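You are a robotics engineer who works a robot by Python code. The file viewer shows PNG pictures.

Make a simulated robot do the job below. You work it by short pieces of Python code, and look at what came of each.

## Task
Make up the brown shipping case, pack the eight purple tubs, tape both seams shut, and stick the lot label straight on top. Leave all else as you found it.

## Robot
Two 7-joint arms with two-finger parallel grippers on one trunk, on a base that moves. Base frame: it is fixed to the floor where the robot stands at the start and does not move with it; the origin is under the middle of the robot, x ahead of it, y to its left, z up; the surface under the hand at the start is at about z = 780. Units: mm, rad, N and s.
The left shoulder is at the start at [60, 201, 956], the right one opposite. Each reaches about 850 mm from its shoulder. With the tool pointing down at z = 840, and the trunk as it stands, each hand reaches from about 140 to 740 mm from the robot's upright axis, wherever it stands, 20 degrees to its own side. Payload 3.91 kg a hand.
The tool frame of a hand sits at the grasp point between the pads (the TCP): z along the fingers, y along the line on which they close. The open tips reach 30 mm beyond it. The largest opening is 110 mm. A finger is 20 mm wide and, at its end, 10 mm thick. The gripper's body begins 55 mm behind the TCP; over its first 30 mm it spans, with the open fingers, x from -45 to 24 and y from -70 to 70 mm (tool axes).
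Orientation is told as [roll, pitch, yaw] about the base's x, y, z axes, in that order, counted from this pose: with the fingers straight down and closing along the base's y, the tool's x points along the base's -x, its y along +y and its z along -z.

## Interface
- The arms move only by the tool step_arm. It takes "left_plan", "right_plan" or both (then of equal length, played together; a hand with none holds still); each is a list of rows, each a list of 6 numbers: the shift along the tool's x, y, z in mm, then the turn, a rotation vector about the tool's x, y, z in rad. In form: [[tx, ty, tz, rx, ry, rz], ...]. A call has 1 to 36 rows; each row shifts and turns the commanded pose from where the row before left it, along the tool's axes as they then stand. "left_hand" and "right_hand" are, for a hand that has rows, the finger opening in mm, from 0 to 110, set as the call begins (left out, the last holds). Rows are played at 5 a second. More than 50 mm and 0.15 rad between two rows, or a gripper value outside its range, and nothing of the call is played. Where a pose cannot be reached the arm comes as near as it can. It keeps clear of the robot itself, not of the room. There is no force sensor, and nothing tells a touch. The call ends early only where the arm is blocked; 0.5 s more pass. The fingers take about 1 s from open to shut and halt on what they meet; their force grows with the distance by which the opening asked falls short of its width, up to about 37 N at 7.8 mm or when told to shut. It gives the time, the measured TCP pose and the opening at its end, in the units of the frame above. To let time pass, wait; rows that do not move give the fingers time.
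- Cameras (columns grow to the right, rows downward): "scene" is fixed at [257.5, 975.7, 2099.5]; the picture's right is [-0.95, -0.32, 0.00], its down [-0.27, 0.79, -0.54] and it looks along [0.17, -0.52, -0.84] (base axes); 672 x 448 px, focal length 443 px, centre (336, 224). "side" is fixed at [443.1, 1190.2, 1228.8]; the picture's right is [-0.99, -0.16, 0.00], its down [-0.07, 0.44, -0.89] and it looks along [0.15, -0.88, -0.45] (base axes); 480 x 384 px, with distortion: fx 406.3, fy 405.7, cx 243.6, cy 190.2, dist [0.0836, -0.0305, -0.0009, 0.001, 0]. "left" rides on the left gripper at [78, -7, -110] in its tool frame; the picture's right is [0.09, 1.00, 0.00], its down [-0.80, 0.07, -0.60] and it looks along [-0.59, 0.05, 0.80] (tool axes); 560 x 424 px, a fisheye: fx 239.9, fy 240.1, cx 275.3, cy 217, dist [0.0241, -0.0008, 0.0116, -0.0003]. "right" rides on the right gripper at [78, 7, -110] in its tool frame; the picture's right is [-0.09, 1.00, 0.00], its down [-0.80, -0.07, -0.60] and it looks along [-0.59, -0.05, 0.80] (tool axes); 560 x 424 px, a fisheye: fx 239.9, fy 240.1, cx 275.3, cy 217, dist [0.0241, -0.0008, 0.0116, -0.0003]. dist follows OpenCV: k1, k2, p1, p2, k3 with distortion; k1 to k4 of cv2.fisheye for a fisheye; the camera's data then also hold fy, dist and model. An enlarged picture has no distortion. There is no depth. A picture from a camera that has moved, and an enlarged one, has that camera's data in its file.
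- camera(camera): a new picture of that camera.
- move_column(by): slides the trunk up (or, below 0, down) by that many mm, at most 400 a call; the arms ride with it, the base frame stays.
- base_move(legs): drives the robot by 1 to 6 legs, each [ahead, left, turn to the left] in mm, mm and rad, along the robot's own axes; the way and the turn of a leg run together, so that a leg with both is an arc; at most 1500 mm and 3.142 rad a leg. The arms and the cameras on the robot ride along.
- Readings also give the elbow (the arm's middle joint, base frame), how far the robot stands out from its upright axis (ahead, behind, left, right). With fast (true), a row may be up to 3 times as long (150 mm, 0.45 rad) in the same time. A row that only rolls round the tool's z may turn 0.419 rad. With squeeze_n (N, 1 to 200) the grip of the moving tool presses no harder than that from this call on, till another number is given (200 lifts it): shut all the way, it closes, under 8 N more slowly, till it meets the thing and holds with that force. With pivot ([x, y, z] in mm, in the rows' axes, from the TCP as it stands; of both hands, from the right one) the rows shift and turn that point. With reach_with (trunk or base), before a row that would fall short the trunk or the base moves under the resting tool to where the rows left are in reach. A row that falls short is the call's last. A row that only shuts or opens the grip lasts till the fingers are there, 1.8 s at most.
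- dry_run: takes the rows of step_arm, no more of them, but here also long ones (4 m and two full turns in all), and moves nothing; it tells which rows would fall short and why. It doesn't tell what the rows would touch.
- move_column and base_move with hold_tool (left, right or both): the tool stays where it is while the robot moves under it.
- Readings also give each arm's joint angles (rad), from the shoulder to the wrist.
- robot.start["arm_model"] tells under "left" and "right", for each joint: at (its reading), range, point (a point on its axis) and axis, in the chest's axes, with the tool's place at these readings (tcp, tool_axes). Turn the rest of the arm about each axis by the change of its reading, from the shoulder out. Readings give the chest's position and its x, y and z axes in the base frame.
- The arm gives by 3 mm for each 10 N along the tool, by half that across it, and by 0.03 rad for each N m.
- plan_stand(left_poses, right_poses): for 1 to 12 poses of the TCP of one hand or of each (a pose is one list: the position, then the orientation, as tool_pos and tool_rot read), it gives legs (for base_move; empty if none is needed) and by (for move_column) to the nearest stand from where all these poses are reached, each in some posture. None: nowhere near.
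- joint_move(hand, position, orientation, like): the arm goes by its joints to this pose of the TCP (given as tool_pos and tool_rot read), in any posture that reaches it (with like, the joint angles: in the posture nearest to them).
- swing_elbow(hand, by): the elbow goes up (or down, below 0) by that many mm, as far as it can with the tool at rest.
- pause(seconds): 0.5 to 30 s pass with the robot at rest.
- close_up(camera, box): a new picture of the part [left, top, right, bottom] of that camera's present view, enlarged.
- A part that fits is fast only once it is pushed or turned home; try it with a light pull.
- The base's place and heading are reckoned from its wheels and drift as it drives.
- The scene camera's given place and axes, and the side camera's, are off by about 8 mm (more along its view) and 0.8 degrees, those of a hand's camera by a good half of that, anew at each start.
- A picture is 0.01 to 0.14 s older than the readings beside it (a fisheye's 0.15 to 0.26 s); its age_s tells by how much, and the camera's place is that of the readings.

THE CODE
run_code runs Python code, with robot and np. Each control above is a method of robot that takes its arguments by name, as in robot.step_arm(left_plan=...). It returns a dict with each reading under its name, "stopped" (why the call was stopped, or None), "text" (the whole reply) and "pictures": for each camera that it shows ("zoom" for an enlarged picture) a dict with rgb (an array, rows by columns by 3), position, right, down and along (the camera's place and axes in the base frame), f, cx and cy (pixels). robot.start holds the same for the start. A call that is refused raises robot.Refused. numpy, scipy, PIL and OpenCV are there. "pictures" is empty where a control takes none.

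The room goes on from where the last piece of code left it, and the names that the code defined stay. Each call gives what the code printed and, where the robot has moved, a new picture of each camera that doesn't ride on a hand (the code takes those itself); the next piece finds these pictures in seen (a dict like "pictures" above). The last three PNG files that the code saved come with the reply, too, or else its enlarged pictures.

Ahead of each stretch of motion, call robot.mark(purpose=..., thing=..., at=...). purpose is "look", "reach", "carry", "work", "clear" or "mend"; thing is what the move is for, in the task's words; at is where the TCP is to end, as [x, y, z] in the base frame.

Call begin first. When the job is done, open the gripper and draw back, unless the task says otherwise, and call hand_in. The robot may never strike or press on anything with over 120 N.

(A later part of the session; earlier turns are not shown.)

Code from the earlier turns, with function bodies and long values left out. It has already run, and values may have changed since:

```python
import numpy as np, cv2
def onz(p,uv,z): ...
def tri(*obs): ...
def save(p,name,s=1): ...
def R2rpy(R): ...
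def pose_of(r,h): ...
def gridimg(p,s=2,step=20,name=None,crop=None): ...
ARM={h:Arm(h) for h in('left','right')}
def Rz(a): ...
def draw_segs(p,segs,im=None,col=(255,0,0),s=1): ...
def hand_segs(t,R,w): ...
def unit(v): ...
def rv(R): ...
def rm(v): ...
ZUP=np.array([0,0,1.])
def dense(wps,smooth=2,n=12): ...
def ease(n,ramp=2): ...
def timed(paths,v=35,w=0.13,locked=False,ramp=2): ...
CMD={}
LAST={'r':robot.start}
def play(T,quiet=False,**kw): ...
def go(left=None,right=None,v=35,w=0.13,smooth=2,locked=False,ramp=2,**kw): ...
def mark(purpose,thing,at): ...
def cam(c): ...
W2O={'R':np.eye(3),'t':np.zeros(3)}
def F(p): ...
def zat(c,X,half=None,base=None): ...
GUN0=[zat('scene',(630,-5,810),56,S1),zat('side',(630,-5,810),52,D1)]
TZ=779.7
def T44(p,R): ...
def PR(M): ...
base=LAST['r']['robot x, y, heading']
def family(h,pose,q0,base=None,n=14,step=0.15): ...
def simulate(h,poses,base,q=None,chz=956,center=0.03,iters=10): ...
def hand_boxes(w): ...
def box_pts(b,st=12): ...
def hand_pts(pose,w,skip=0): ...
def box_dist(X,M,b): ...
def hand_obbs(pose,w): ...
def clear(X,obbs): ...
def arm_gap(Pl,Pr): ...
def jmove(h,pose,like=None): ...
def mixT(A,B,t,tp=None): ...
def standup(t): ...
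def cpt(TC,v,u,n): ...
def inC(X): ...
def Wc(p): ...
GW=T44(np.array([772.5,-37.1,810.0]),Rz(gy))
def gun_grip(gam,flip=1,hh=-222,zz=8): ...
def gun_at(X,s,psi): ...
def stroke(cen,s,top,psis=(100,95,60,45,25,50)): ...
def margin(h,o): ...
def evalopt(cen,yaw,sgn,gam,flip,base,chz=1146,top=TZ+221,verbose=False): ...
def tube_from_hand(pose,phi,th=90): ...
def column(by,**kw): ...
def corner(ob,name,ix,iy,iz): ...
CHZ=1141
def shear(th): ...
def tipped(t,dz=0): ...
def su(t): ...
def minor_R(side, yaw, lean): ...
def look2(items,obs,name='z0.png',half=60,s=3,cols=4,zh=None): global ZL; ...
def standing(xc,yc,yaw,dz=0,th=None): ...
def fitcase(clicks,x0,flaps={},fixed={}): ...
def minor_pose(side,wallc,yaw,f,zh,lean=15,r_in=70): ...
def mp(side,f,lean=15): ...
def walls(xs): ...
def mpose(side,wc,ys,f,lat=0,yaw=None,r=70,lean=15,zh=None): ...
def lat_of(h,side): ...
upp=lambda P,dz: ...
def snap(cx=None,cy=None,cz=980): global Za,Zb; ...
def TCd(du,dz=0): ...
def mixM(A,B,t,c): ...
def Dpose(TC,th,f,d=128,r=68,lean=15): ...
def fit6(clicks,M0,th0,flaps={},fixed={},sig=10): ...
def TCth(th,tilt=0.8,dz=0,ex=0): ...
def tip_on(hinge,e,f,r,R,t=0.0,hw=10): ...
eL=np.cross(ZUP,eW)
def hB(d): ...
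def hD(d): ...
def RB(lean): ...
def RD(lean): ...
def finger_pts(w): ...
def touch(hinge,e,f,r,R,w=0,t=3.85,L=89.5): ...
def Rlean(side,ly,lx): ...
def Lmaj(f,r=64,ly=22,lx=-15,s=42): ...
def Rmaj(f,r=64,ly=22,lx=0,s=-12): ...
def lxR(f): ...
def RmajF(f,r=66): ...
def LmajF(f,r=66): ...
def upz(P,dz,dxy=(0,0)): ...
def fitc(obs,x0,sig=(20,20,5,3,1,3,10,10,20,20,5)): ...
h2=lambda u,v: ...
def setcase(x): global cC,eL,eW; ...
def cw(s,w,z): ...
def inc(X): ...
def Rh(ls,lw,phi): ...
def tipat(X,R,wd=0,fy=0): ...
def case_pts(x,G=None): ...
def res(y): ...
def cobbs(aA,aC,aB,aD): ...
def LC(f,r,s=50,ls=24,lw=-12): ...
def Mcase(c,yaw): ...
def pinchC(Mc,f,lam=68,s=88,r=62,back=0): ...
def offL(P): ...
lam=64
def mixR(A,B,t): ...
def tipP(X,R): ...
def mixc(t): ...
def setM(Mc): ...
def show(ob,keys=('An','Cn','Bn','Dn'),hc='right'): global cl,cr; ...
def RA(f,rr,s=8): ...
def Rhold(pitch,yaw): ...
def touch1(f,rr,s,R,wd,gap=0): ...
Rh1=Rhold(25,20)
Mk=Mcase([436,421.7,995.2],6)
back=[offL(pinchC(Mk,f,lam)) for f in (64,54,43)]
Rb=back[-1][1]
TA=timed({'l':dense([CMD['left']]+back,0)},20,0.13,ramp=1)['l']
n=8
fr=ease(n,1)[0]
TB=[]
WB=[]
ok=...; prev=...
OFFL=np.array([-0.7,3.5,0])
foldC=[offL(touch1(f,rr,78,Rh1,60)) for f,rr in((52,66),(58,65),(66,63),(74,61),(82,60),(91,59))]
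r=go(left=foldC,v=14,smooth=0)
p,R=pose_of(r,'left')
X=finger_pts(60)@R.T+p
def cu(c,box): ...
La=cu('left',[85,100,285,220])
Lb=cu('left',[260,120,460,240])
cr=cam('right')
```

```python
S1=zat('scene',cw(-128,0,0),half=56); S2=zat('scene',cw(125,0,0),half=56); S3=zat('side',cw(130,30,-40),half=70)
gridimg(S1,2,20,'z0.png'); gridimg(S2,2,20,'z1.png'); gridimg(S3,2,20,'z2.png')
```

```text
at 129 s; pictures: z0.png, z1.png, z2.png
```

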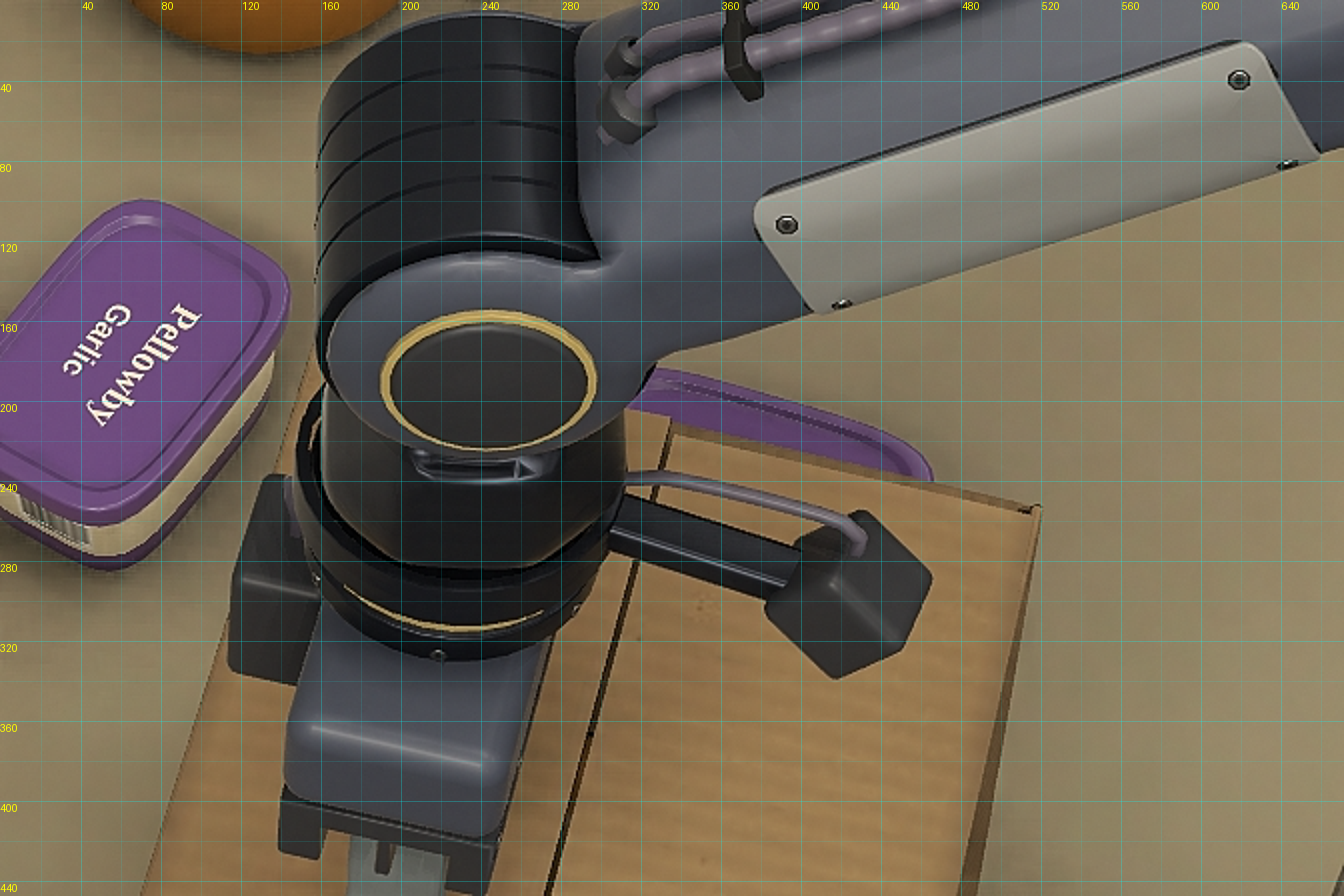

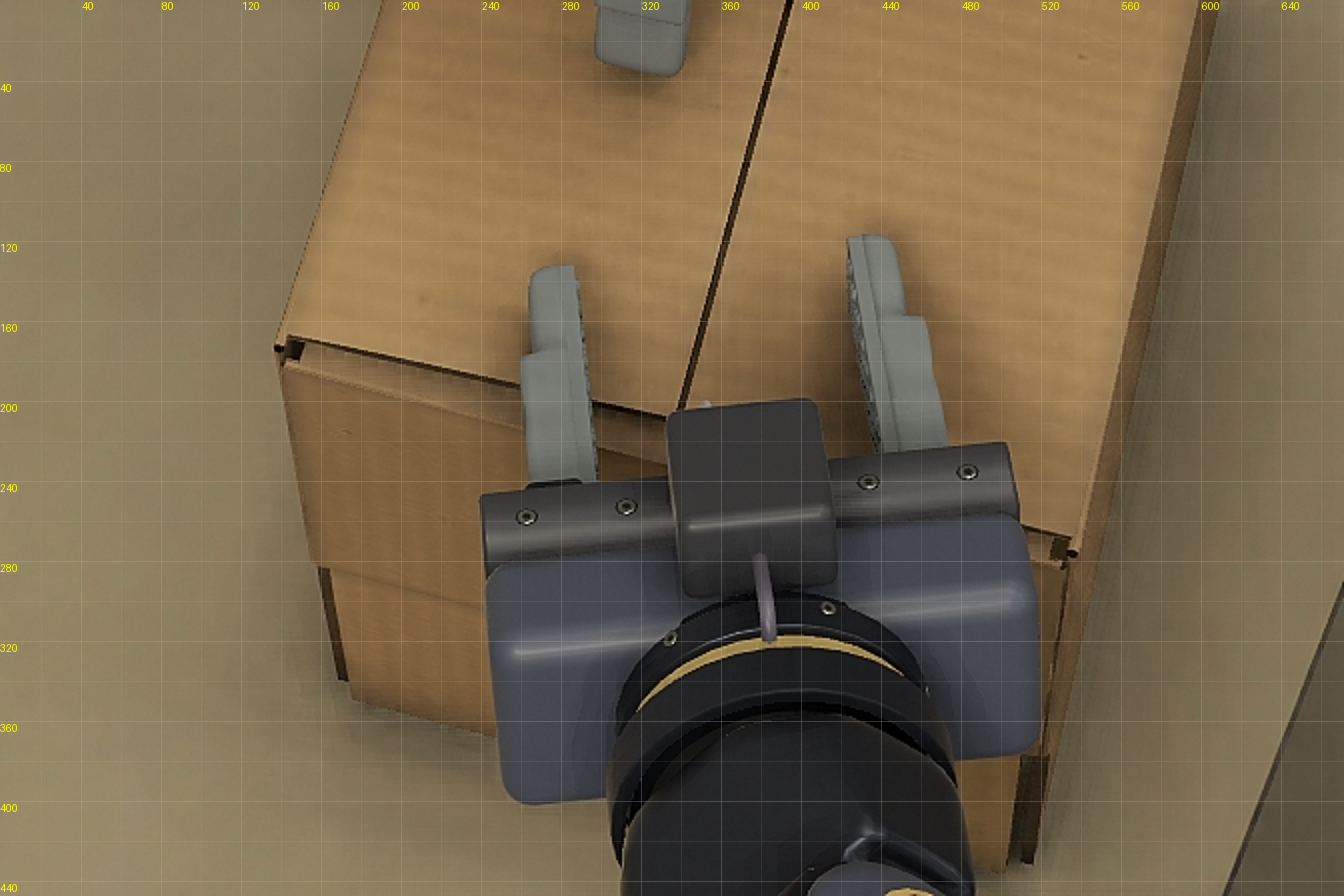

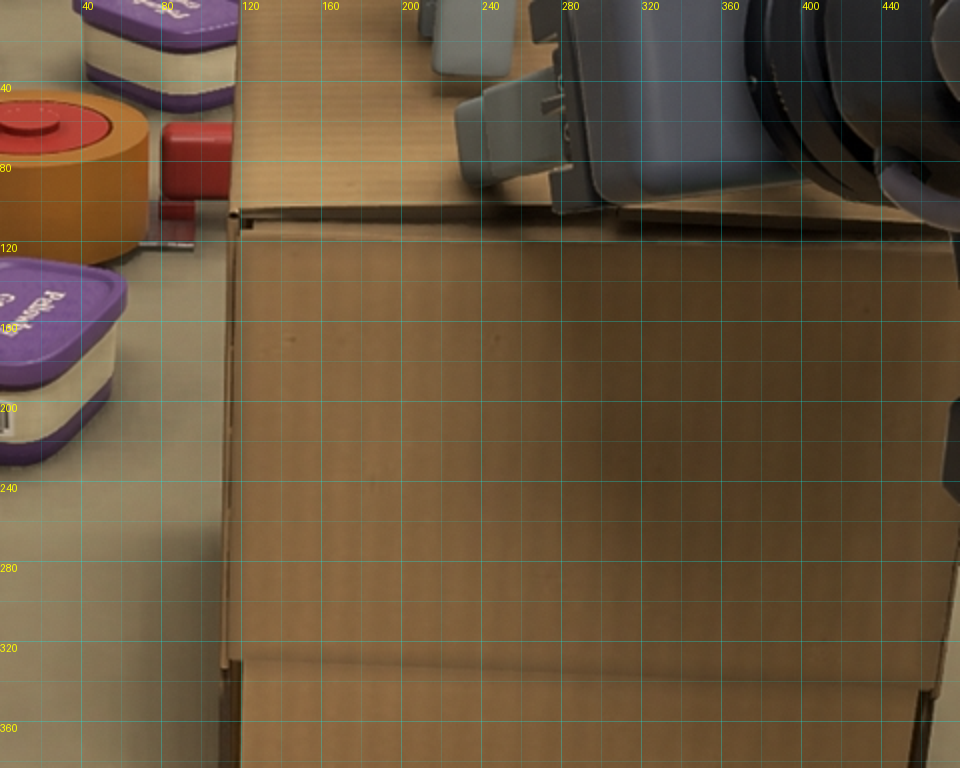

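```python
FR=F(cr); fLa,fLb,f1,f2,f3=F(La),F(Lb),F(S1),F(S2),F(S3)
pts={'near tip B':[(fLb,(94,301.5)),(FR,h2(871,270))],
'far tip B':[(fLb,(96,288)),(FR,h2(856,272)),(f2,(339,209))],
'C hinge B':[(fLa,(95,281)),(FR,h2(901,21)),(f2,(536,277))],
'A hinge B':[(fLb,(375,301)),(FR,h2(804,451)),(f2,(139,174)),(f3,(116.5,107))],
'far tip D':[(FR,h2(165,352)),(f1,(334,208))],
'near tip D':[(FR,h2(165,350)),(f1,(337,217))],
'C hinge D':[(FR,h2(88,112)),(f1,(517,256))],
'B wall top A':[(fLb,(383,288)),(f2,(141,182)),(f3,(117,116))],
'B wall top C':[(fLa,(94,250)),(f2,(530,284))]}
for k,o in pts.items():
    X,e=tri(*o); print(k,inc(X).round(1),X.round(1),e)
```

```text
near tip B [126.1   1.3   6.9] [ 424.3  544.7 1002.1] [0.5, 0.5]
far tip B [120.6   2.7   4.5] [426.2 539.3 999.7] [1.4, 1.0, 1.9]
C hinge B [128.8 -88.4   0.4] [334.8 539.6 995.6] [0.3, 1.9, 2.1]
A hinge B [123.3  92.8   0.9] [515.7 550.  996.1] [0.4, 0.4, 0.2, 0.5]
far tip D [-134.3    4.6    0.8] [450.3 285.6 996. ] [1.6, 1.6]
near tip D [-123.6    0.4   11.1] [ 445.1  295.9 1006.3] [0.8, 0.8]
C hinge D [-144.5  -88.   -19.9] [358.9 267.4 975.3] [1.5, 1.5]
B wall top A [125.1  92.2  -3. ] [515.  551.6 992.2] [0.3, 0.6, 0.6]
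B wall top C [130.  -87.9  -4.3] [335.1 540.8 990.9] [0.5, 0.5]
at 129 s; pictures: none, as the robot has not moved
```

```python
for nm,p,uv,z in (('far tip D R',FR,h2(165,352),999.7),('far tip D sc',f1,(334,208),999.7),('near tip D sc',f1,(337,217),1002.1),('near tip D R',FR,h2(165,350),1002.1),('C hinge D sc',f1,(517,256),995.9),('C hinge D R',FR,h2(88,112),995.9),('A hinge D R',FR,h2(255,516),995.9),('D wall top sc',f1,(338,210),994),('D wall top sc2',f1,(510,253),994),
   ('B wall top mid',f2,(300,224),994),('seam',f2,(395,0),1001),('seam',f1,(274,447),1001)):
    X=onz(p,uv,z); print(nm,inc(X).round(1))
print(inc(onz(f2,(177,350),TZ)),inc(onz(f2,(513,432),TZ)),inc(onz(f2,(170,340),TZ)))
```

```text
far tip D R [-129.4    4.     4.5]
far tip D sc [-133.3    3.2    4.5]
near tip D sc [-127.     0.3    6.9]
near tip D R [-126.8    2.4    6.9]
C hinge D sc [-129.9  -89.5    0.7]
C hinge D R [-127.6  -82.3    0.7]
A hinge D R [-133.6   93.     0.7]
D wall top sc [-136.3    1.6   -1.2]
D wall top sc2 [-132.   -85.8   -1.2]
B wall top mid [128.3  16.8  -1.2]
seam [12.8  1.   5.8]
seam [3.6 1.  5.8]
[ 124.661   87.51  -215.5  ] [ 125.61   -90.402 -215.5  ] [ 120.347   92.52  -215.5  ]
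at 129 s; pictures: none, as the robot has not moved
```

```python
c_=cw(-3.1,2,0); setM(Mcase([c_[0],c_[1],994.0],5)); ZT=3.85; HL=131.9
def gunM(s,z,psi,w=0):
    """gun frame with the roller centre at case (s,w,z above the top), handle at psi from +s"""
    a=np.radians(psi); h=-(eL*np.cos(a)+ZUP*np.sin(a)); g=-eL*np.sin(a)+ZUP*np.cos(a)
    return T44(cw(s,w,ZT+z),np.stack([h,g,np.cross(h,g)],1))
def roll_path(ov=2.0,d0=55,d1=75,rr=12):
    R=rr-ov; P=[(-HL-R,-d0,98),(-HL-R,-25,97),(-HL-R,-4,95)]
    for a in(30,60,90): P.append((-HL+3-(R+3)*np.cos(np.radians(a)),-4+(R+4)*np.sin(np.radians(a)),95-a/9))
    P+=[(-90,R,72),(-40,R,58),(10,R,50),(50,R,46),(100,R,41),(HL-3,R,38)]
    for a in(60,30,0): P.append((HL-3+(R+3)*np.cos(np.radians(a)),-4+(R+4)*np.sin(np.radians(a)),38-(90-a)/30))
    P+=[(HL+R,-40,35),(HL+R,-d1,35),(HL+R,-d1,53)]
    return P
def gun_obbs(M): return [(M,b) for b in((-12,12,-12,12,-28,26),(-158,-51,7,114,-28,26),(-125,-84,40,82,26,36),(-295,-165,33,52,-18,22),(-180,0,-10,75,-31,-27))]
GWo=T44(W2O['t'],W2O['R'])@GW
r=LAST['r']; ql,qr=r['left_joint angles'],r['right_joint angles']
def LH(s,w,pitch,yaw,wd,dz=0):
    R=Rhold(pitch,yaw); X=(finger_pts(wd)-[0,0,30])@R.T
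    return (cw(s,w,ZT+dz)-X[:,2].min()*ZUP-30*R[:,2],R)
H1=CMD['left']; H2=LH(70,-62,25,40,16)
oL=simulate('left',dense([H1,H2],0),base,ql,CHZ-6,center=0.005); print('H2',oL[-1][0].round(2),oL[-1][1],oL[-1][3][3].round(),oL[-1][3][5].round())
for flip in(-1,1):
  for gam in(45,55):
    GG=gun_grip(gam,flip,hh=-210); Gp=PR(GWo@GG); pre=(Gp[0]-90*Gp[1][:,2],Gp[1])
    best=None
    for seed in ([qr]+[[0.2,1.0,0.3,1.0,a,b,c] for a in(-2,0,2) for b in(-0.6,0.6) for c in(-2.5,0,2.5)]):
        o=simulate('right',[pre]*4,base,seed,CHZ-6,center=0.02)
        if o[-1][1]>1: continue
        S=[PR(gunM(*p)@GG) for p in roll_path()]
        wp=[pre,Gp,upz(Gp,120),(S[0][0]+[30,-130,20],S[0][1])]+S
        P=timed({'r':dense(wp,0,4)},30,0.12)['r']; o=simulate('right',P,base,o[-1][0],CHZ-6,center=0.005)
        Q=np.array([x[0] for x in o]); mg=np.minimum(Q-ARM['right'].lim[:,0],ARM['right'].lim[:,1]-Q).min(); er=max(x[1] for x in o)
        if er<3: print(flip,gam,'err',round(er,1),'margin',round(mg,2),'q pre',Q[0].round(2),'q end',Q[-1].round(2),'gapL',round(min(arm_gap(oL[-1][3],x[3]) for x in o[-25:])))
```

```text
H2 [ 0.16  0.83  0.52  2.27 -0.1  -0.7  -0.78] 4.331397648834403e-13 [ 206.  841. 1337.] [ 218.  631. 1106.]
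-1 45 err 0.0 margin 0.41 q pre [ 0.71  1.01 -0.09  1.13  1.06  0.48  1.32] q end [-0.91  1.02  0.07  1.35 -1.32  1.31  1.17] gapL 11
-1 45 err 0.0 margin 0.19 q pre [ 1.18  1.21  0.95  1.13 -0.87  0.42  2.54] q end [-0.63  1.1   0.55  1.35 -1.65  1.58  1.19] gapL 20
-1 45 err 0.0 margin 0.2 q pre [ 1.15  1.18  0.88  1.13 -0.73  0.39  2.47] q end [-0.63  1.1   0.54  1.35 -1.64  1.57  1.19] gapL 20
-1 45 err 0.0 margin 0.44 q pre [ 0.68  1.01 -0.14  1.13  1.12  0.5   1.3 ] q end [-0.94  1.02  0.01  1.35 -1.28  1.28  1.16] gapL 10
-1 45 err 0.0 margin 0.2 q pre [ 1.15  1.18  0.87  1.13 -0.72  0.39  2.46] q end [-0.63  1.1   0.54  1.35 -1.64  1.57  1.19] gapL 20
-1 45 err 0.0 margin 0.37 q pre [0.76 1.01 0.01 1.13 0.94 0.44 1.38] q end [-0.85  1.03  0.16  1.35 -1.38  1.36  1.18] gapL 13
-1 45 err 0.0 margin 0.24 q pre [0.99 1.06 0.49 1.13 0.1  0.33 1.91] q end [-0.68  1.08  0.46  1.35 -1.59  1.53  1.2 ] gapL 18
-1 45 err 0.0 margin 0.0 q pre [ 1.15  1.18  0.87  1.12  2.43 -0.39 -0.69] q end [-0.56  1.14  0.67  1.35  1.4  -1.66 -1.96] gapL 23
-1 45 err 0.0 margin 0.0 q pre [ 1.22  1.27  1.08  1.12  2.08 -0.48 -0.51] q end [-0.56  1.14  0.67  1.35  1.4  -1.66 -1.96] gapL 23
-1 45 err 0.0 margin 0.0 q pre [ 1.25  1.34  1.21  1.12  1.91 -0.55 -0.44] q end [-0.56  1.15  0.68  1.35  1.4  -1.66 -1.96] gapL 23
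-1 45 err 0.0 margin 0.0 q pre [ 1.15  1.17  0.86  1.12  2.44 -0.39 -0.7 ] q end [-0.56  1.14  0.67  1.35  1.4  -1.66 -1.96] gapL 23
-1 45 err 0.0 margin 0.42 q pre [ 0.69  1.01 -0.11  1.13  1.09  0.49  1.31] q end [-0.92  1.02  0.04  1.35 -1.3   1.29  1.17] gapL 11
-1 45 err 0.0 margin 0.42 q pre [ 0.7   1.01 -0.09  1.13  1.07  0.48  1.32] q end [-0.91  1.02  0.06  1.35 -1.32  1.3   1.17] gapL 11
-1 55 err 0.0 margin 0.28 q pre [0.92 1.05 0.2  1.19 1.27 0.44 0.89] q end [-0.91  1.07  0.03  1.18 -1.12  1.4   1.01] gapL 13
-1 55 err 0.0 margin 0.1 q pre [ 1.33  1.38  1.18  1.19 -1.    0.34  2.44] q end [-0.65  1.14  0.54  1.18 -1.5   1.66  1.08] gapL 29
-1 55 err 0.0 margin 0.18 q pre [1.13 1.14 0.62 1.19 0.6  0.26 1.27] q end [-0.76  1.1   0.32  1.18 -1.34  1.54  1.06] gapL 24
-1 55 err 0.0 margin 0.1 q pre [ 1.33  1.38  1.18  1.19 -1.01  0.34  2.44] q end [-0.65  1.14  0.54  1.18 -1.5   1.66  1.08] gapL 29
-1 55 err 0.0 margin 0.23 q pre [1.03 1.08 0.41 1.19 1.02 0.35 1.  ] q end [-0.84  1.08  0.17  1.18 -1.22  1.46  1.04] gapL 18
-1 55 err 0.0 margin 0.13 q pre [ 1.22  1.21  0.83  1.19 -0.01  0.23  1.74] q end [-0.69  1.12  0.45  1.18 -1.43  1.61  1.08] gapL 27
-1 55 err 0.0 margin 0.0 q pre [ 1.3   1.31  1.06  1.19  2.42 -0.28 -0.88] q end [-0.58  1.19  0.69  1.18  1.52 -1.74 -2.06] gapL 32
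-1 55 err 0.0 margin 0.0 q pre [ 1.36  1.46  1.32  1.19  1.91 -0.42 -0.6 ] q end [-0.58  1.19  0.7   1.18  1.52 -1.74 -2.06] gapL 32
-1 55 err 0.0 margin 0.14 q pre [1.2  1.19 0.78 1.19 0.16 0.23 1.6 ] q end [-0.71  1.12  0.43  1.18 -1.41  1.59  1.07] gapL 26
-1 55 err 0.0 margin 0.0 q pre [ 1.3   1.31  1.05  1.19  2.42 -0.28 -0.88] q end [-0.58  1.19  0.69  1.18  1.52 -1.74 -2.06] gapL 32
-1 55 err 0.0 margin 0.31 q pre [0.86 1.05 0.08 1.19 1.39 0.5  0.86] q end [-0.96  1.07 -0.06  1.18 -1.05  1.36  0.99] gapL 10
-1 55 err 0.0 margin 0.33 q pre [0.81 1.04 0.   1.19 1.45 0.54 0.85] q end [-1.    1.08 -0.12  1.18 -1.    1.33  0.97] gapL 8
1 45 err 0.0 margin 0.0 q pre [ 1.08  1.11  0.68  1.13 -0.33  0.34 -0.93] q end [-0.62  1.11  0.57  1.35 -1.67  1.6  -1.95] gapL 21
1 45 err 2.9 margin 0.0 q pre [ 0.66  1.02 -0.18  1.13 -1.98 -0.52  1.28] q end [-1.59  1.74 -1.65  1.35 -2.41 -0.96  0.04] gapL 5
1 45 err 0.0 margin 0.0 q pre [ 1.21  1.26  1.06  1.13 -1.03  0.47 -0.52] q end [-0.61  1.11  0.58  1.35 -1.67  1.6  -1.95] gapL 21
1 45 err 0.0 margin 0.0 q pre [ 0.84  1.02  0.17  1.13  0.71  0.39 -1.64] q end [-0.62  1.11  0.57  1.35 -1.67  1.59 -1.95] gapL 21
1 45 err 0.0 margin 0.0 q pre [ 1.24  1.31  1.17  1.13 -1.18  0.53 -0.46] q end [-0.61  1.11  0.58  1.35 -1.67  1.6  -1.95] gapL 21
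1 45 err 0.0 margin 0.15 q pre [ 1.24  1.32  1.18  1.12  1.95 -0.54  2.69] q end [-0.56  1.14  0.68  1.35  1.4  -1.66  1.18] gapL 23
1 45 err 0.0 margin 0.0 q pre [ 0.84  1.02  0.19  1.13  0.69  0.38 -1.63] q end [-0.62  1.11  0.57  1.35 -1.67  1.59 -1.95] gapL 21
1 45 err 0.0 margin 0.0 q pre [ 1.06  1.1   0.64  1.13 -0.23  0.33 -1.  ] q end [-0.62  1.11  0.57  1.35 -1.67  1.59 -1.95] gapL 21
1 45 err 0.0 margin 0.0 q pre [ 1.18  1.22  0.96  1.13 -0.88  0.43 -0.59] q end [-0.61  1.11  0.58  1.35 -1.67  1.6  -1.95] gapL 21
1 45 err 0.0 margin 0.0 q pre [ 0.77  1.01  0.05  1.13  0.9   0.43 -1.74] q end [-0.62  1.11  0.57  1.35 -1.67  1.59 -1.95] gapL 21
1 45 err 0.0 margin 0.16 q pre [ 1.17  1.2   0.93  1.12  2.33 -0.41  2.51] q end [-0.57  1.14  0.66  1.35  1.41 -1.65  1.18] gapL 23
1 45 err 0.0 margin 0.0 q pre [ 0.66  1.02 -0.17  1.13  1.15  0.52 -1.86] q end [-0.62  1.11  0.57  1.35 -1.67  1.59 -1.95] gapL 21
1 45 err 0.0 margin 0.0 q pre [ 0.77  1.01  0.04  1.13  0.91  0.43 -1.75] q end [-0.62  1.11  0.57  1.35 -1.67  1.59 -1.95] gapL 21
1 45 err 0.0 margin 0.15 q pre [ 1.22  1.27  1.09  1.12  2.07 -0.49  2.64] q end [-0.56  1.14  0.67  1.35  1.4  -1.66  1.18] gapL 23
1 55 err 0.0 margin 0.0 q pre [ 1.29  1.31  1.04  1.19 -0.69  0.27 -0.9 ] q end [-0.63  1.16  0.59  1.18 -1.54  1.68 -2.06] gapL 30
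1 55 err 2.8 margin 0.0 q pre [ 0.9   1.05  0.17  1.19 -1.83 -0.46  0.88] q end [-1.49  1.7  -1.66  1.18 -2.45 -1.19  0.08] gapL 10
1 55 err 2.8 margin 0.0 q pre [ 0.96  1.06  0.27  1.19 -1.95 -0.41  0.92] q end [-1.49  1.7  -1.66  1.18 -2.45 -1.19  0.08] gapL 10
1 55 err 2.8 margin 0.0 q pre [ 1.02  1.08  0.39  1.19 -2.09 -0.36  0.99] q end [-1.49  1.7  -1.66  1.18 -2.45 -1.19  0.08] gapL 10
1 55 err 2.8 margin 0.0 q pre [ 1.1   1.12  0.57  1.19 -2.41 -0.28  1.18] q end [-1.49  1.7  -1.66  1.18 -2.45 -1.19  0.08] gapL 10
1 55 err 0.0 margin 0.0 q pre [ 1.21  1.2   0.82  1.19  0.01  0.23 -1.43] q end [-0.63  1.15  0.58  1.18 -1.53  1.68 -2.06] gapL 30
1 55 err 2.7 margin 0.0 q pre [ 0.88  1.05  0.13  1.19 -1.8  -0.48  0.87] q end [-1.49  1.7  -1.66  1.18 -2.45 -1.19  0.08] gapL 10
1 55 err 0.0 margin 0.06 q pre [ 1.35  1.42  1.25  1.19  2.01 -0.38  2.5 ] q end [-0.59  1.18  0.68  1.18  1.53 -1.73  1.08] gapL 32
1 55 err 0.0 margin 0.0 q pre [ 1.12  1.13  0.59  1.19  0.68  0.27 -1.92] q end [-0.63  1.15  0.58  1.18 -1.53  1.68 -2.06] gapL 30
1 55 err 0.0 margin 0.0 q pre [ 1.26  1.25  0.94  1.19 -0.38  0.24 -1.12] q end [-0.63  1.16  0.58  1.18 -1.53  1.68 -2.06] gapL 30
1 55 err 0.0 margin 0.0 q pre [ 1.35  1.42  1.25  1.19 -1.12  0.38 -0.65] q end [-0.63  1.16  0.59  1.18 -1.54  1.69 -2.06] gapL 30
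1 55 err 0.0 margin 0.0 q pre [ 0.94  1.06  0.25  1.19  1.23  0.42 -2.23] q end [-0.63  1.15  0.58  1.18 -1.53  1.68 -2.06] gapL 30
1 55 err 0.0 margin 0.0 q pre [ 1.26  1.26  0.95  1.19 -0.43  0.24 -1.09] q end [-0.63  1.16  0.59  1.18 -1.53  1.68 -2.06] gapL 30
1 55 err 0.0 margin 0.07 q pre [ 1.33  1.38  1.19  1.19  2.13 -0.34  2.44] q end [-0.59  1.18  0.67  1.18  1.54 -1.73  1.08] gapL 32
1 55 err 0.0 margin 0.0 q pre [ 0.77  1.05 -0.07  1.19  1.51  0.58 -2.3 ] q end [-0.63  1.15  0.58  1.18 -1.53  1.68 -2.06] gapL 30
1 55 err 0.0 margin 0.0 q pre [ 0.9   1.05  0.17  1.19  1.31  0.46 -2.26] q end [-0.63  1.15  0.58  1.18 -1.53  1.68 -2.06] gapL 30
at 129 s; pictures: none, as the robot has not moved
```

```python
def rpath(gam,hh=-210,q0=None,path=None):
    GG=gun_grip(gam,-1,hh=hh); S=[PR(gunM(*p)@GG) for p in (path or roll_path())]
    Gp=PR(GWo@GG); pre=(Gp[0]-90*Gp[1][:,2],Gp[1])
    q=q0 or [0.7,1.01,-0.09,1.13,1.07,0.48,1.32]
    o=simulate('right',[pre]*4+timed({'r':dense([pre,Gp,upz(Gp,120),(S[0][0]+[30,-130,20],S[0][1]),S[0]],0,4)},30,0.12)['r'],base,q,CHZ-6,center=0.005)
    D=dense(S,0,3); o2=simulate('right',D,base,o[-1][0],CHZ-6,center=0.005)
    return GG,D,o2
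def arm_pts(Ps,tcp):
    """(points, radii) along an arm"""
    X=np.concatenate([np.linspace(Ps[1],Ps[3],8),np.linspace(Ps[3],Ps[5],10),np.linspace(Ps[5],tcp,6)[1:4]]); rad=np.array([62]*8+[50]*10+[42,42,45])
    return X,rad
def agap(a,b): return float((np.linalg.norm(a[0][:,None]-b[0][None],axis=2)-a[1][:,None]-b[1][None]).min())
def pts_obbs(a,obbs): return min(float((np.linalg.norm(np.maximum(np.maximum(np.array(b[0::2])-(a[0]-M[:3,3])@M[:3,:3],(a[0]-M[:3,3])@M[:3,:3]-np.array(b[1::2])),0),axis=1)-a[1]).min()) for M,b in obbs)
GG,D,o2=rpath(45)
print([ (inc(PR(T44(*D[i])@np.linalg.inv(GG))[0]).round().tolist(),o2[i][3][5].round().tolist(),o2[i][3][3].round().tolist()) for i in range(0,len(D),6)])
def evalL(H,wd,q0,i0,name):
    fam=family('left',H,q0,base=(base[0],base[1],base[2],CHZ-6),n=16,step=0.2); XL=hand_pts(H,wd)[::3]
    gg=min(clear(XL,gun_obbs(T44(*D[i])@np.linalg.inv(GG))+hand_obbs(D[i],18)) for i in range(i0,len(D),2))
    print(name,'hand clear',round(gg))
    for q,ep,er,Ps in fam[::3]:
        if ep>2: continue
        a=arm_pts(Ps,H[0]); g1=min(agap(a,arm_pts(o2[i][3],D[i][0])) for i in range(i0,len(D),2)); g2=min(pts_obbs(a,gun_obbs(T44(*D[i])@np.linalg.inv(GG))+hand_obbs(D[i],18)) for i in range(i0,len(D),3))
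        print('   ',q.round(2),'elbow',Ps[3].round(),'gap',round(g1),round(g2),'mg',round(np.minimum(q-ARM['left'].lim[:,0],ARM['left'].lim[:,1]-q).min(),2))
for nm,H in (('near y40 p25',LH(70,-62,25,40,16)),('near y25 p18',LH(60,-70,18,25,16)),('far y-25 p18',LH(90,65,18,-25,16))):
    o=simulate('left',dense([H1,H],0),base,ql,CHZ-6,center=0.005); evalL(H,16,o[-1][0],28,nm)
```

```text
[([-142.0, -0.0, -51.0], [304.0, 170.0, 1288.0], [28.0, 178.0, 1432.0]), ([-142.0, -0.0, -0.0], [303.0, 189.0, 1344.0], [7.0, 194.0, 1444.0]), ([-135.0, 0.0, 12.0], [298.0, 236.0, 1362.0], [0.0, 204.0, 1449.0]), ([-90.0, 0.0, 14.0], [286.0, 382.0, 1359.0], [29.0, 232.0, 1453.0]), ([10.0, -0.0, 14.0], [266.0, 608.0, 1307.0], [115.0, 365.0, 1431.0]), ([100.0, 0.0, 14.0], [254.0, 741.0, 1273.0], [129.0, 477.0, 1382.0]), ([135.0, 0.0, 12.0], [250.0, 795.0, 1253.0], [123.0, 526.0, 1349.0]), ([142.0, 0.0, -0.0], [248.0, 810.0, 1232.0], [119.0, 544.0, 1333.0]), ([142.0, 0.0, -71.0], [248.0, 810.0, 1161.0], [124.0, 562.0, 1306.0])]
near y40 p25 hand clear -1
    [-1.29  1.43 -1.23  2.27 -0.53 -1.38  0.97] elbow [  53.  439. 1290.] gap -97 0 mg 0.38
    [-1.12  1.11 -0.98  2.27 -0.57 -1.17  0.62] elbow [  92.  520. 1369.] gap -99 0 mg 0.38
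    [-0.87  0.89 -0.66  2.27 -0.54 -1.    0.3 ] elbow [ 130.  611. 1405.] gap -91 -5 mg 0.38
    [-0.56  0.77 -0.3   2.27 -0.45 -0.86 -0.01] elbow [ 160.  692. 1407.] gap -92 -27 mg 0.38
    [-0.23  0.74  0.07  2.27 -0.33 -0.77 -0.32] elbow [ 184.  761. 1388.] gap -88 -47 mg 0.38
    [ 0.07  0.79  0.41  2.27 -0.17 -0.71 -0.65] elbow [ 202.  822. 1353.] gap -86 -50 mg 0.38
    [ 0.33  0.92  0.71  2.27  0.04 -0.69 -1.04] elbow [ 216.  876. 1300.] gap -86 -50 mg 0.38
    [ 0.53  1.1   0.97  2.27  0.25 -0.73 -1.45] elbow [ 224.  919. 1227.] gap -84 -50 mg 0.38
    [ 0.67  1.36  1.18  2.27  0.44 -0.84 -1.87] elbow [ 222.  942. 1132.] gap -50 -39 mg 0.38
    [ 0.77  1.68  1.38  2.27  0.54 -1.02 -2.27] elbow [ 205.  931. 1020.] gap 10 -30 mg 0.38
    [ 0.8   2.05  1.59  2.27  0.56 -1.23 -2.65] elbow [172. 874. 916.] gap 40 -7 mg 0.01
near y25 p18 hand clear -11
    [-0.98  1.24 -1.03  2.19 -0.74 -1.55  0.58] elbow [ 138.  513. 1330.] gap -103 -30 mg 0.46
    [-0.75  0.99 -0.72  2.19 -0.86 -1.29  0.33] elbow [ 168.  608. 1376.] gap -89 -35 mg 0.47
    [-0.44  0.84 -0.35  2.19 -0.91 -1.06  0.12] elbow [ 190.  701. 1384.] gap -88 -50 mg 0.47
    [-0.1   0.8   0.04  2.19 -0.9  -0.84 -0.09] elbow [ 204.  783. 1365.] gap -97 -50 mg 0.47
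    [ 0.23  0.86  0.41  2.19 -0.82 -0.64 -0.34] elbow [ 211.  854. 1324.] gap -86 -50 mg 0.47
    [ 0.47  0.98  0.7   2.19 -0.63 -0.47 -0.69] elbow [ 213.  908. 1270.] gap -84 -50 mg 0.47
    [ 0.62  1.11  0.89  2.19 -0.32 -0.38 -1.12] elbow [ 210.  940. 1218.] gap -77 -50 mg 0.47
    [ 0.71  1.23  1.02  2.19  0.02 -0.36 -1.56] elbow [ 205.  958. 1171.] gap -58 -50 mg 0.47
    [ 0.79  1.36  1.13  2.19  0.37 -0.39 -2.01] elbow [ 197.  968. 1122.] gap -33 -48 mg 0.47
    [ 0.86  1.55  1.26  2.19  0.68 -0.5  -2.45] elbow [ 184.  967. 1055.] gap -3 -42 mg 0.47
    [ 0.92  1.83  1.44  2.19  0.87 -0.72 -2.84] elbow [161. 940. 965.] gap 25 -32 mg 0.16
far y-25 p18 hand clear 15
    [-0.22  1.44 -0.87  0.7   1.61  1.9  -2.15] elbow [ 288.  669. 1203.] gap -68 -60 mg 0.11
    [-0.12  1.35 -0.46  0.7   1.22  1.75 -2.13] elbow [ 289.  713. 1217.] gap -90 -62 mg 0.25
    [ 0.02  1.32 -0.04  0.7   0.84  1.63 -2.05] elbow [ 289.  758. 1212.] gap -98 -62 mg 0.38
    [ 0.15  1.34  0.38  0.7   0.46  1.54 -1.94] elbow [ 288.  797. 1190.] gap -103 -62 mg 0.47
    [ 0.27  1.42  0.79  0.7   0.07  1.5  -1.8 ] elbow [ 284.  825. 1153.] gap -98 -62 mg 0.51
    [ 0.34  1.53  1.19  0.7  -0.32  1.52 -1.65] elbow [ 280.  835. 1109.] gap -61 -44 mg 0.49
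    [ 0.37  1.67  1.59  0.7  -0.72  1.59 -1.52] elbow [ 276.  826. 1063.] gap -25 -32 mg 0.39
    [ 0.34  1.8   2.    0.7  -1.11  1.71 -1.43] elbow [ 273.  799. 1025.] gap -16 -15 mg 0.25
    [ 0.25  1.91  2.41  0.7  -1.49  1.86 -1.39] elbow [ 270.  760. 1001.] gap -6 -24 mg 0.14
    [ 0.21  1.94  2.57  0.7  -1.63  1.91 -1.39] elbow [270. 744. 997.] gap -3 -31 mg 0.0
    [ 0.21  1.94  2.57  0.7  -1.63  1.91 -1.39] elbow [270. 744. 997.] gap -3 -31 mg 0.0
at 129 s; pictures: none, as the robot has not moved
```

```python
import time
def rpath2(gam,hh,chz,b=None,path=None):
    b=b or base
    GG=gun_grip(gam,-1,hh=hh); S=[PR(gunM(*p)@GG) for p in (path or roll_path())]
    Gp=PR(GWo@GG); pre=(Gp[0]-90*Gp[1][:,2],Gp[1])
    o=simulate('right',[pre]*4+timed({'r':dense([pre,Gp,upz(Gp,120),(S[0][0]+[30,-130,20],S[0][1]),S[0]],0,4)},30,0.12)['r'],base,[0.7,1.01,-0.09,1.13,1.07,0.48,1.32],CHZ-6,center=0.005)
    o1=simulate('right',[S[0]]*5,b,o[-1][0],chz,center=0.005)
    D=dense(S,0,2); o2=simulate('right',D,b,o1[-1][0],chz,center=0.005)
    return GG,D,o2,max(x[1] for x in o)
def mgn(h,Q): Q=np.atleast_2d(Q); return float(np.minimum(Q-ARM[h].lim[:,0],ARM[h].lim[:,1]-Q).min())
def evalL2(H,wd,chz,RP,b=None,i0=19):
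    b=b or base; GG,D,o2,_=RP
    o=simulate('left',dense([H1,H],0,6),b,ql,chz,center=0.005)
    fam=family('left',H,o[-1][0],base=(b[0],b[1],b[2],chz),n=18,step=0.22); XL=hand_pts(H,wd)[::3]
    OB={i:gun_obbs(T44(*D[i])@np.linalg.inv(GG))+hand_obbs(D[i],18) for i in list(range(i0,len(D),3))+[len(D)-3,len(D)-1]}
    gg=min(clear(XL,OB[i]) for i in OB); best=None
    for q,ep,er,Ps in fam[-20::2]+fam[:20:2]:
        if ep>2 or mgn('left',q)<0.12: continue
        a=arm_pts(Ps,H[0]); g1=min(agap(a,arm_pts(o2[i][3],D[i][0])) for i in OB); g2=min(pts_obbs(a,OB[i]) for i in OB)
        if best is None or min(g1,g2)>best[0]: best=(min(g1,g2),g1,g2,q,Ps)
    return gg,best
t0=time.time()
for gam,hh in((45,-210),(60,-232)):
  for chz in(1135,1040):
    RP=rpath2(gam,hh,chz); print('gam',gam,'chz',chz,'R err',round(RP[3]),round(max(x[1] for x in RP[2])),'mg',round(mgn('right',[x[0] for x in RP[2]]),2),'end wrist',RP[2][-3][3][5].round(),'elbow',RP[2][-3][3][3].round())
    for s,w,p,y in((60,-62,8,45),(40,-62,8,60),(70,-66,8,32)):
        gg,b=evalL2(LH(s,w,p,y,16),16,chz,RP)
        if b: print('    L',(s,w,p,y),'hand',round(gg),'arm',round(b[1]),round(b[2]),b[3].round(2),'elbow',b[4][3].round(),'wrist',b[4][5].round())
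print(time.time()-t0)
```

```text
gam 45 chz 1135 R err 0 0 mg 0.42 end wrist [ 248.  810. 1161.] elbow [ 130.  559. 1305.]
    L (60, -62, 8, 45) hand 34 arm 59 15 [ 0.81  1.76  1.12  2.29 -0.15 -0.92 -1.88] elbow [191. 928. 992.] wrist [ 191.  620. 1041.]
    L (40, -62, 8, 60) hand 42 arm 11 -5 [ 0.47  1.75  1.03  2.25 -0.24 -1.47 -1.62] elbow [ 260.  844. 1029.] wrist [ 160.  549. 1041.]
    L (70, -66, 8, 32) hand -4 arm 60 0 [ 1.    1.82  1.26  2.23  0.32 -0.53 -2.4 ] elbow [139. 956. 963.] wrist [ 224.  666. 1041.]
gam 45 chz 1040 R err 0 0 mg 0.3 end wrist [ 248.  810. 1161.] elbow [ 128.  534. 1243.]
    L (60, -62, 8, 45) hand 34 arm 70 28 [ 0.69  1.71  1.48  2.35  0.26 -1.09 -2.09] elbow [222. 908. 924.] wrist [ 191.  620. 1041.]
    L (40, -62, 8, 60) hand 42 arm 70 37 [ 0.4   1.76  1.41  2.3   0.03 -1.56 -1.92] elbow [268. 822. 936.] wrist [ 160.  549. 1041.]
    L (70, -66, 8, 32) hand -4 arm 57 3 [ 0.86  1.74  1.58  2.29  0.66 -0.77 -2.49] elbow [181. 942. 902.] wrist [ 224.  666. 1041.]
gam 60 chz 1135 R err 0 0 mg 0.13 end wrist [ 287.  858. 1193.] elbow [ 134.  590. 1243.]
    L (60, -62, 8, 45) hand 34 arm 92 53 [ 0.81  1.76  1.12  2.29 -0.15 -0.92 -1.88] elbow [191. 928. 992.] wrist [ 191.  620. 1041.]
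    L (40, -62, 8, 60) hand 42 arm 45 20 [ 0.47  1.75  1.03  2.25 -0.24 -1.47 -1.62] elbow [ 260.  844. 1029.] wrist [ 160.  549. 1041.]
    L (70, -66, 8, 32) hand 28 arm 86 42 [ 1.    1.82  1.26  2.23  0.32 -0.53 -2.4 ] elbow [139. 956. 963.] wrist [ 224.  666. 1041.]
gam 60 chz 1040 R err 0 95 mg 0.0 end wrist [ 287.  858. 1192.] elbow [ 129.  592. 1153.]
    L (60, -62, 8, 45) hand 34 arm -26 60 [ 0.69  1.71  1.48  2.35  0.26 -1.09 -2.09] elbow [222. 908. 924.] wrist [ 191.  620. 1041.]
    L (40, -62, 8, 60) hand 42 arm -34 13 [ 0.33  1.5   1.26  2.3   0.13 -1.54 -1.62] elbow [ 281.  836. 1026.] wrist [ 160.  549. 1041.]
    L (70, -66, 8, 32) hand 28 arm -10 44 [ 0.86  1.74  1.58  2.29  0.66 -0.77 -2.49] elbow [181. 942. 902.] wrist [ 224.  666. 1041.]
7.232226133346558
at 129 s; pictures: none, as the robot has not moved
```

```python
p,R=pose_of(LAST['r'],'right')
Sg=zat('side',p-60*R[:,2],half=60); fS=F(Sg)
im=draw_segs(fS,hand_segs(p,R,44),s=2); im.save('z0.png'); gridimg(Sg,2,20,'z1.png')
print(type(GUN0[0]),GUN0[0].keys() if isinstance(GUN0[0],dict) else None)
```

```text
<class 'dict'> dict_keys(['position', 'right', 'down', 'along', 'f', 'cx', 'cy', 'age_s', 'rgb', 'cam'])
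at 129 s; pictures: z0.png, z1.png
```

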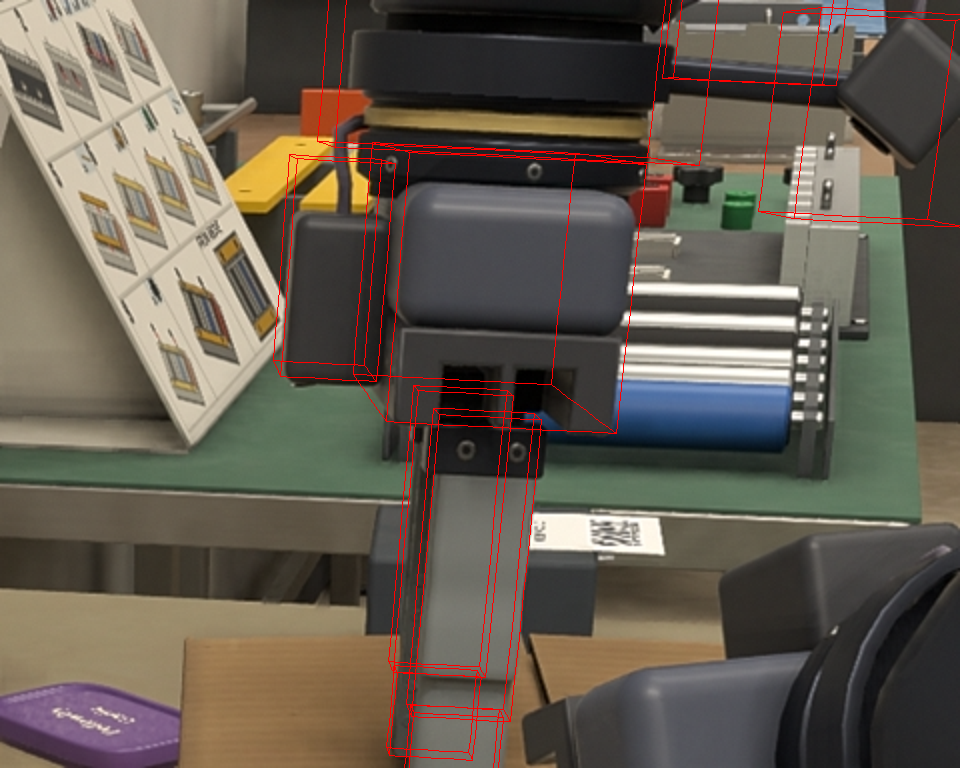

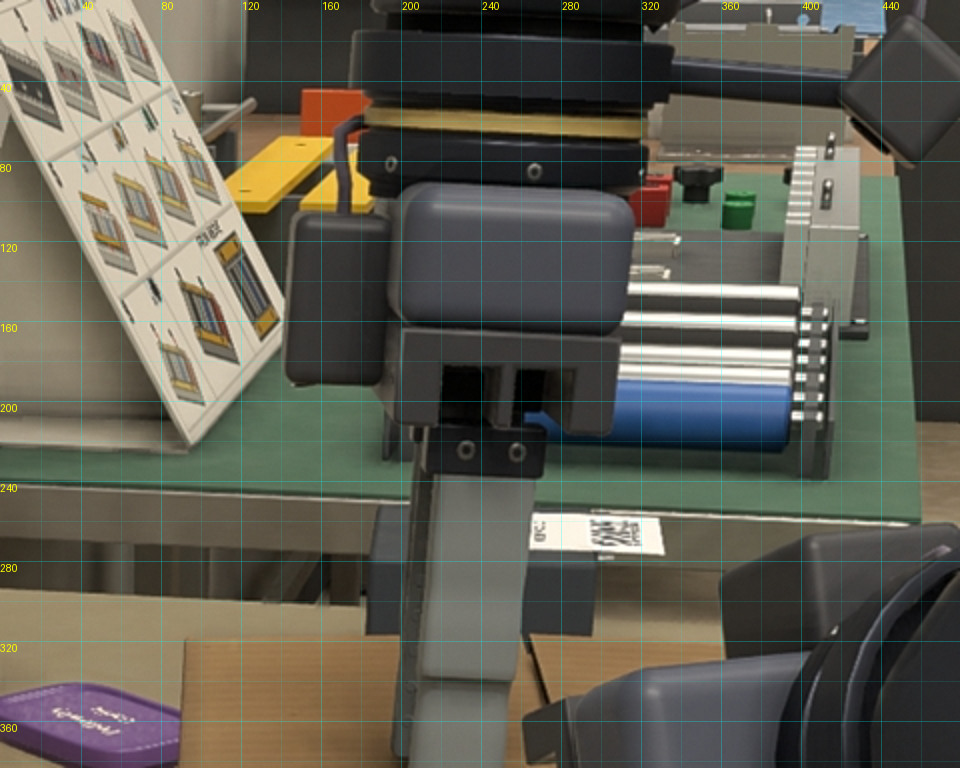

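```python
def roll_path(ov=2.0,d0=55,d1=75,rr=12):
    R=rr-ov; P=[(-HL-R,-d0,98),(-HL-R,-25,97),(-HL-R,-4,95)]
    for a in(30,60,90): P.append((-HL+3-(R+3)*np.cos(np.radians(a)),-4+(R+4)*np.sin(np.radians(a)),95-a/9))
    P+=[(-90,R,76),(-40,R,67),(10,R,60),(50,R,55),(100,R,48),(HL-3,R,44)]
    for a in(60,30,0): P.append((HL-3+(R+3)*np.cos(np.radians(a)),-4+(R+4)*np.sin(np.radians(a)),44-(90-a)/18))
    P+=[(HL+R,-40,38),(HL+R,-d1,38),(HL+R,-d1,53)]
    return P
_gg=gun_grip
def gun_grip(gam,flip=-1,hh=-208,zz=12.5): return _gg(gam,flip,hh=hh,zz=zz)
for chz in(1135,1070):
    RP=rpath2(45,-208,chz); GG,D,o2,_=RP
    fam=family('left',H1,ql,base=(base[0],base[1],base[2],chz),n=24,step=0.22)
    print(chz,[int(f_[3][3][2]) for f_ in fam if f_[1]<2])
    for ez in(1050,1000,950):
        f_=min([f_ for f_ in fam if f_[1]<2 and f_[3][3][1]>750],key=lambda f_:abs(f_[3][3][2]-ez))
        for s,w,p,y in((60,-62,4,45),(50,-62,4,52)):
            H=LH(s,w,p,y,16); P=timed({'l':dense([H1,H],0)},20,0.1)['l']
            o=simulate('left',P,base,f_[0],chz,center=0.005); q,_,_,Ps=o[-1]; a=arm_pts(Ps,H[0])
            OB={i:gun_obbs(T44(*D[i])@np.linalg.inv(GG))+hand_obbs(D[i],18) for i in list(range(19,len(D),3))+[len(D)-3,len(D)-1]}
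            print('  start elbow',f_[3][3].round(),f_[0].round(2),(s,w,p,y),'->',q.round(2),Ps[3].round(),'hand',round(min(clear(hand_pts(H,16)[::3],OB[i]) for i in OB)),'arm',round(min(agap(a,arm_pts(o2[i][3],D[i][0])) for i in OB)),round(min(pts_obbs(a,OB[i]) for i in OB)))
```

```text
1135 [1349, 1365, 1375, 1381, 1382, 1380, 1374, 1366, 1355, 1342, 1325, 1306, 1289, 1274, 1264, 1256, 1250, 1245, 1241, 1238, 1234, 1230, 1226, 1222, 1217, 1211, 1202, 1190, 1171, 1142, 1107, 1067, 1027, 989, 955, 925, 911]
  start elbow [ 182.  973. 1068.] [ 0.87  1.51  1.4   1.91 -1.59  0.57 -0.16] (60, -62, 4, 45) -> [ 1.05  2.06  1.28  2.29 -2.86  0.82  0.63] [111. 913. 898.] hand 34 arm 92 34
  start elbow [ 182.  973. 1068.] [ 0.87  1.51  1.4   1.91 -1.59  0.57 -0.16] (50, -62, 4, 52) -> [ 0.92  2.06  1.2   2.34 -2.86  1.06  0.88] [142. 894. 905.] hand 38 arm 112 56
  start elbow [174. 945. 990.] [ 0.88  1.75  1.6   1.91 -1.73  0.83 -0.2 ] (60, -62, 4, 45) -> [ 1.05  2.06  1.28  2.29 -2.86  0.82  0.63] [111. 913. 898.] hand 34 arm 92 34
  start elbow [174. 945. 990.] [ 0.88  1.75  1.6   1.91 -1.73  0.83 -0.2 ] (50, -62, 4, 52) -> [ 0.92  2.06  1.2   2.34 -2.86  1.06  0.88] [142. 894. 905.] hand 38 arm 112 56
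  start elbow [170. 921. 955.] [ 0.87  1.88  1.7   1.91 -1.8   0.97 -0.23] (60, -62, 4, 45) -> [ 1.05  2.06  1.28  2.29 -2.86  0.82  0.63] [111. 913. 898.] hand 34 arm 92 34
  start elbow [170. 921. 955.] [ 0.87  1.88  1.7   1.91 -1.8   0.97 -0.23] (50, -62, 4, 52) -> [ 0.92  2.06  1.2   2.34 -2.86  1.06  0.88] [142. 894. 905.] hand 38 arm 112 56
1070 [1293, 1315, 1332, 1344, 1350, 1353, 1352, 1349, 1343, 1336, 1327, 1316, 1304, 1290, 1277, 1265, 1255, 1246, 1238, 1231, 1225, 1218, 1211, 1204, 1195, 1185, 1172, 1155, 1132, 1102, 1066, 1028, 989, 953, 919, 891, 868]
  start elbow [ 188.  977. 1067.] [ 0.81  1.32  1.46  1.9  -1.43  0.57 -0.12] (60, -62, 4, 45) -> [ 0.83  2.06  1.49  2.34 -2.86  1.    0.7 ] [163. 877. 846.] hand 34 arm 98 50
  start elbow [ 188.  977. 1067.] [ 0.81  1.32  1.46  1.9  -1.43  0.57 -0.12] (50, -62, 4, 52) -> [ 0.71  2.06  1.43  2.36 -2.86  1.22  0.88] [189. 852. 855.] hand 38 arm 108 72
  start elbow [195. 957. 990.] [ 0.82  1.56  1.65  1.9  -1.61  0.82 -0.1 ] (60, -62, 4, 45) -> [ 0.83  2.06  1.49  2.34 -2.86  1.    0.7 ] [162. 877. 846.] hand 34 arm 97 50
  start elbow [195. 957. 990.] [ 0.82  1.56  1.65  1.9  -1.61  0.82 -0.1 ] (50, -62, 4, 52) -> [ 0.71  2.06  1.43  2.36 -2.86  1.22  0.88] [189. 852. 855.] hand 38 arm 108 72
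  start elbow [197. 938. 953.] [ 0.8   1.68  1.75  1.9  -1.68  0.96 -0.11] (60, -62, 4, 45) -> [ 0.83  2.06  1.49  2.34 -2.86  1.    0.7 ] [162. 877. 846.] hand 34 arm 97 50
  start elbow [197. 938. 953.] [ 0.8   1.68  1.75  1.9  -1.68  0.96 -0.11] (50, -62, 4, 52) -> [ 0.71  2.06  1.43  2.36 -2.86  1.22  0.88] [189. 852. 855.] hand 38 arm 108 72
at 129 s; pictures: none, as the robot has not moved
```

```python
GG=gun_grip(45); Gp=PR(GWo@GG); pre=(Gp[0]-62*Gp[1][:,2],Gp[1]); p0,R0=CMD['right']
print(Gp[0],R2rpy(Gp[1]))
def viaR(R0,R1,t,sgn):
    """turn from R0 to R1 with the roll about the tool's z in the given sense"""
    z0,z1=R0[:,2],R1[:,2]; ax=np.cross(z0,z1); an=np.arctan2(np.linalg.norm(ax),z0@z1); S=rm(unit(ax)*an) if an>1e-6 else np.eye(3)
    D_=(S@R0).T@R1; ro=np.arctan2(D_[1,0],D_[0,0])
    if sgn and ro*sgn<0: ro+=2*np.pi*sgn
    return (rm(unit(ax)*an*t) if an>1e-6 else np.eye(3))@R0@Rz(ro*t)
for sgn in(1,-1):
    pts_=[p0+[0,-5,35],np.array([470,290,1075.]),np.array([480,150,1030.]),np.array([490,40,945.]),pre[0]]; ts=[0.04,0.3,0.6,0.88,1]
    wr=[(x,viaR(R0,pre[1],t,sgn)) for x,t in zip(pts_,ts)]
    T=timed({'r':dense([CMD['right']]+wr,2)},40,0.145)['r']; o=simulate('right',T,base,qr,CHZ-6,center=0.005)
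    print(sgn,len(T),max(x[1] for x in o),mgn('right',[x[0] for x in o]))
    for a,x in list(zip(T,o))[::3]+[(T[-1],o[-1])]: print('   ',a[0].round(),x[0].round(2),x[3][3].round())
```

```text
[559.874 -14.233 822.5  ] [ 0.     0.785 -3.035]
1 24 4.2915840113384717e-13 0.9492333194076235
    [ 465.  426. 1047.] [-0.27  0.8  -0.06  1.3  -0.23  1.06  0.27] [ 190.  301. 1380.]
    [ 467.  373. 1071.] [-0.25  0.68 -0.15  1.38 -0.17  0.98  0.51] [ 162.  280. 1400.]
    [ 470.  305. 1071.] [-0.18  0.6  -0.25  1.46 -0.09  0.85  0.74] [ 144.  258. 1410.]
    [ 474.  239. 1058.] [-0.08  0.57 -0.32  1.5   0.04  0.72  0.93] [ 137.  238. 1408.]
    [ 478.  177. 1036.] [ 0.06  0.58 -0.33  1.51  0.23  0.6   1.06] [ 141.  214. 1397.]
    [ 483.  118. 1004.] [ 0.25  0.64 -0.28  1.48  0.46  0.5   1.15] [ 150.  181. 1374.]
    [489.  63. 961.] [ 0.47  0.74 -0.16  1.41  0.72  0.44  1.2 ] [ 158.  139. 1335.]
    [506.   3. 896.] [ 0.66  0.95 -0.07  1.19  0.94  0.44  1.31] [ 172.   96. 1263.]
    [516. -19. 866.] [ 0.7   1.06 -0.06  1.06  0.99  0.47  1.39] [ 180.   86. 1226.]
-1 25 0.2398960017696427 0.0
    [ 465.  426. 1047.] [-0.26  0.8  -0.04  1.3  -0.25  1.06  0.19] [ 191.  298. 1378.]
    [ 467.  376. 1070.] [-0.16  0.68  0.02  1.38 -0.34  1.02 -0.2 ] [ 167.  264. 1393.]
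    [ 470.  311. 1071.] [ 0.02  0.6   0.1   1.46 -0.41  0.9  -0.69] [ 146.  223. 1397.]
    [ 473.  248. 1060.] [ 0.22  0.56  0.18  1.51 -0.47  0.78 -1.19] [ 131.  187. 1391.]
    [ 477.  187. 1040.] [ 0.44  0.57  0.29  1.53 -0.52  0.64 -1.7 ] [ 120.  151. 1376.]
    [ 482.  130. 1012.] [ 0.68  0.64  0.44  1.51 -0.58  0.51 -2.21] [ 111.  110. 1348.]
    [487.  78. 974.] [ 0.91  0.77  0.61  1.46 -0.72  0.42 -2.68] [ 100.   65. 1300.]
    [499.  23. 920.] [ 1.18  1.12  1.04  1.29 -1.18  0.51 -3.  ] [  71.    8. 1178.]
    [516. -19. 866.] [ 1.24  1.52  1.49  1.06 -1.54  0.72 -3.  ] [  66.   17. 1043.]
    [516. -19. 866.] [ 1.24  1.52  1.49  1.06 -1.54  0.72 -3.  ] [  66.   17. 1043.]
at 129 s; pictures: none, as the robot has not moved
```

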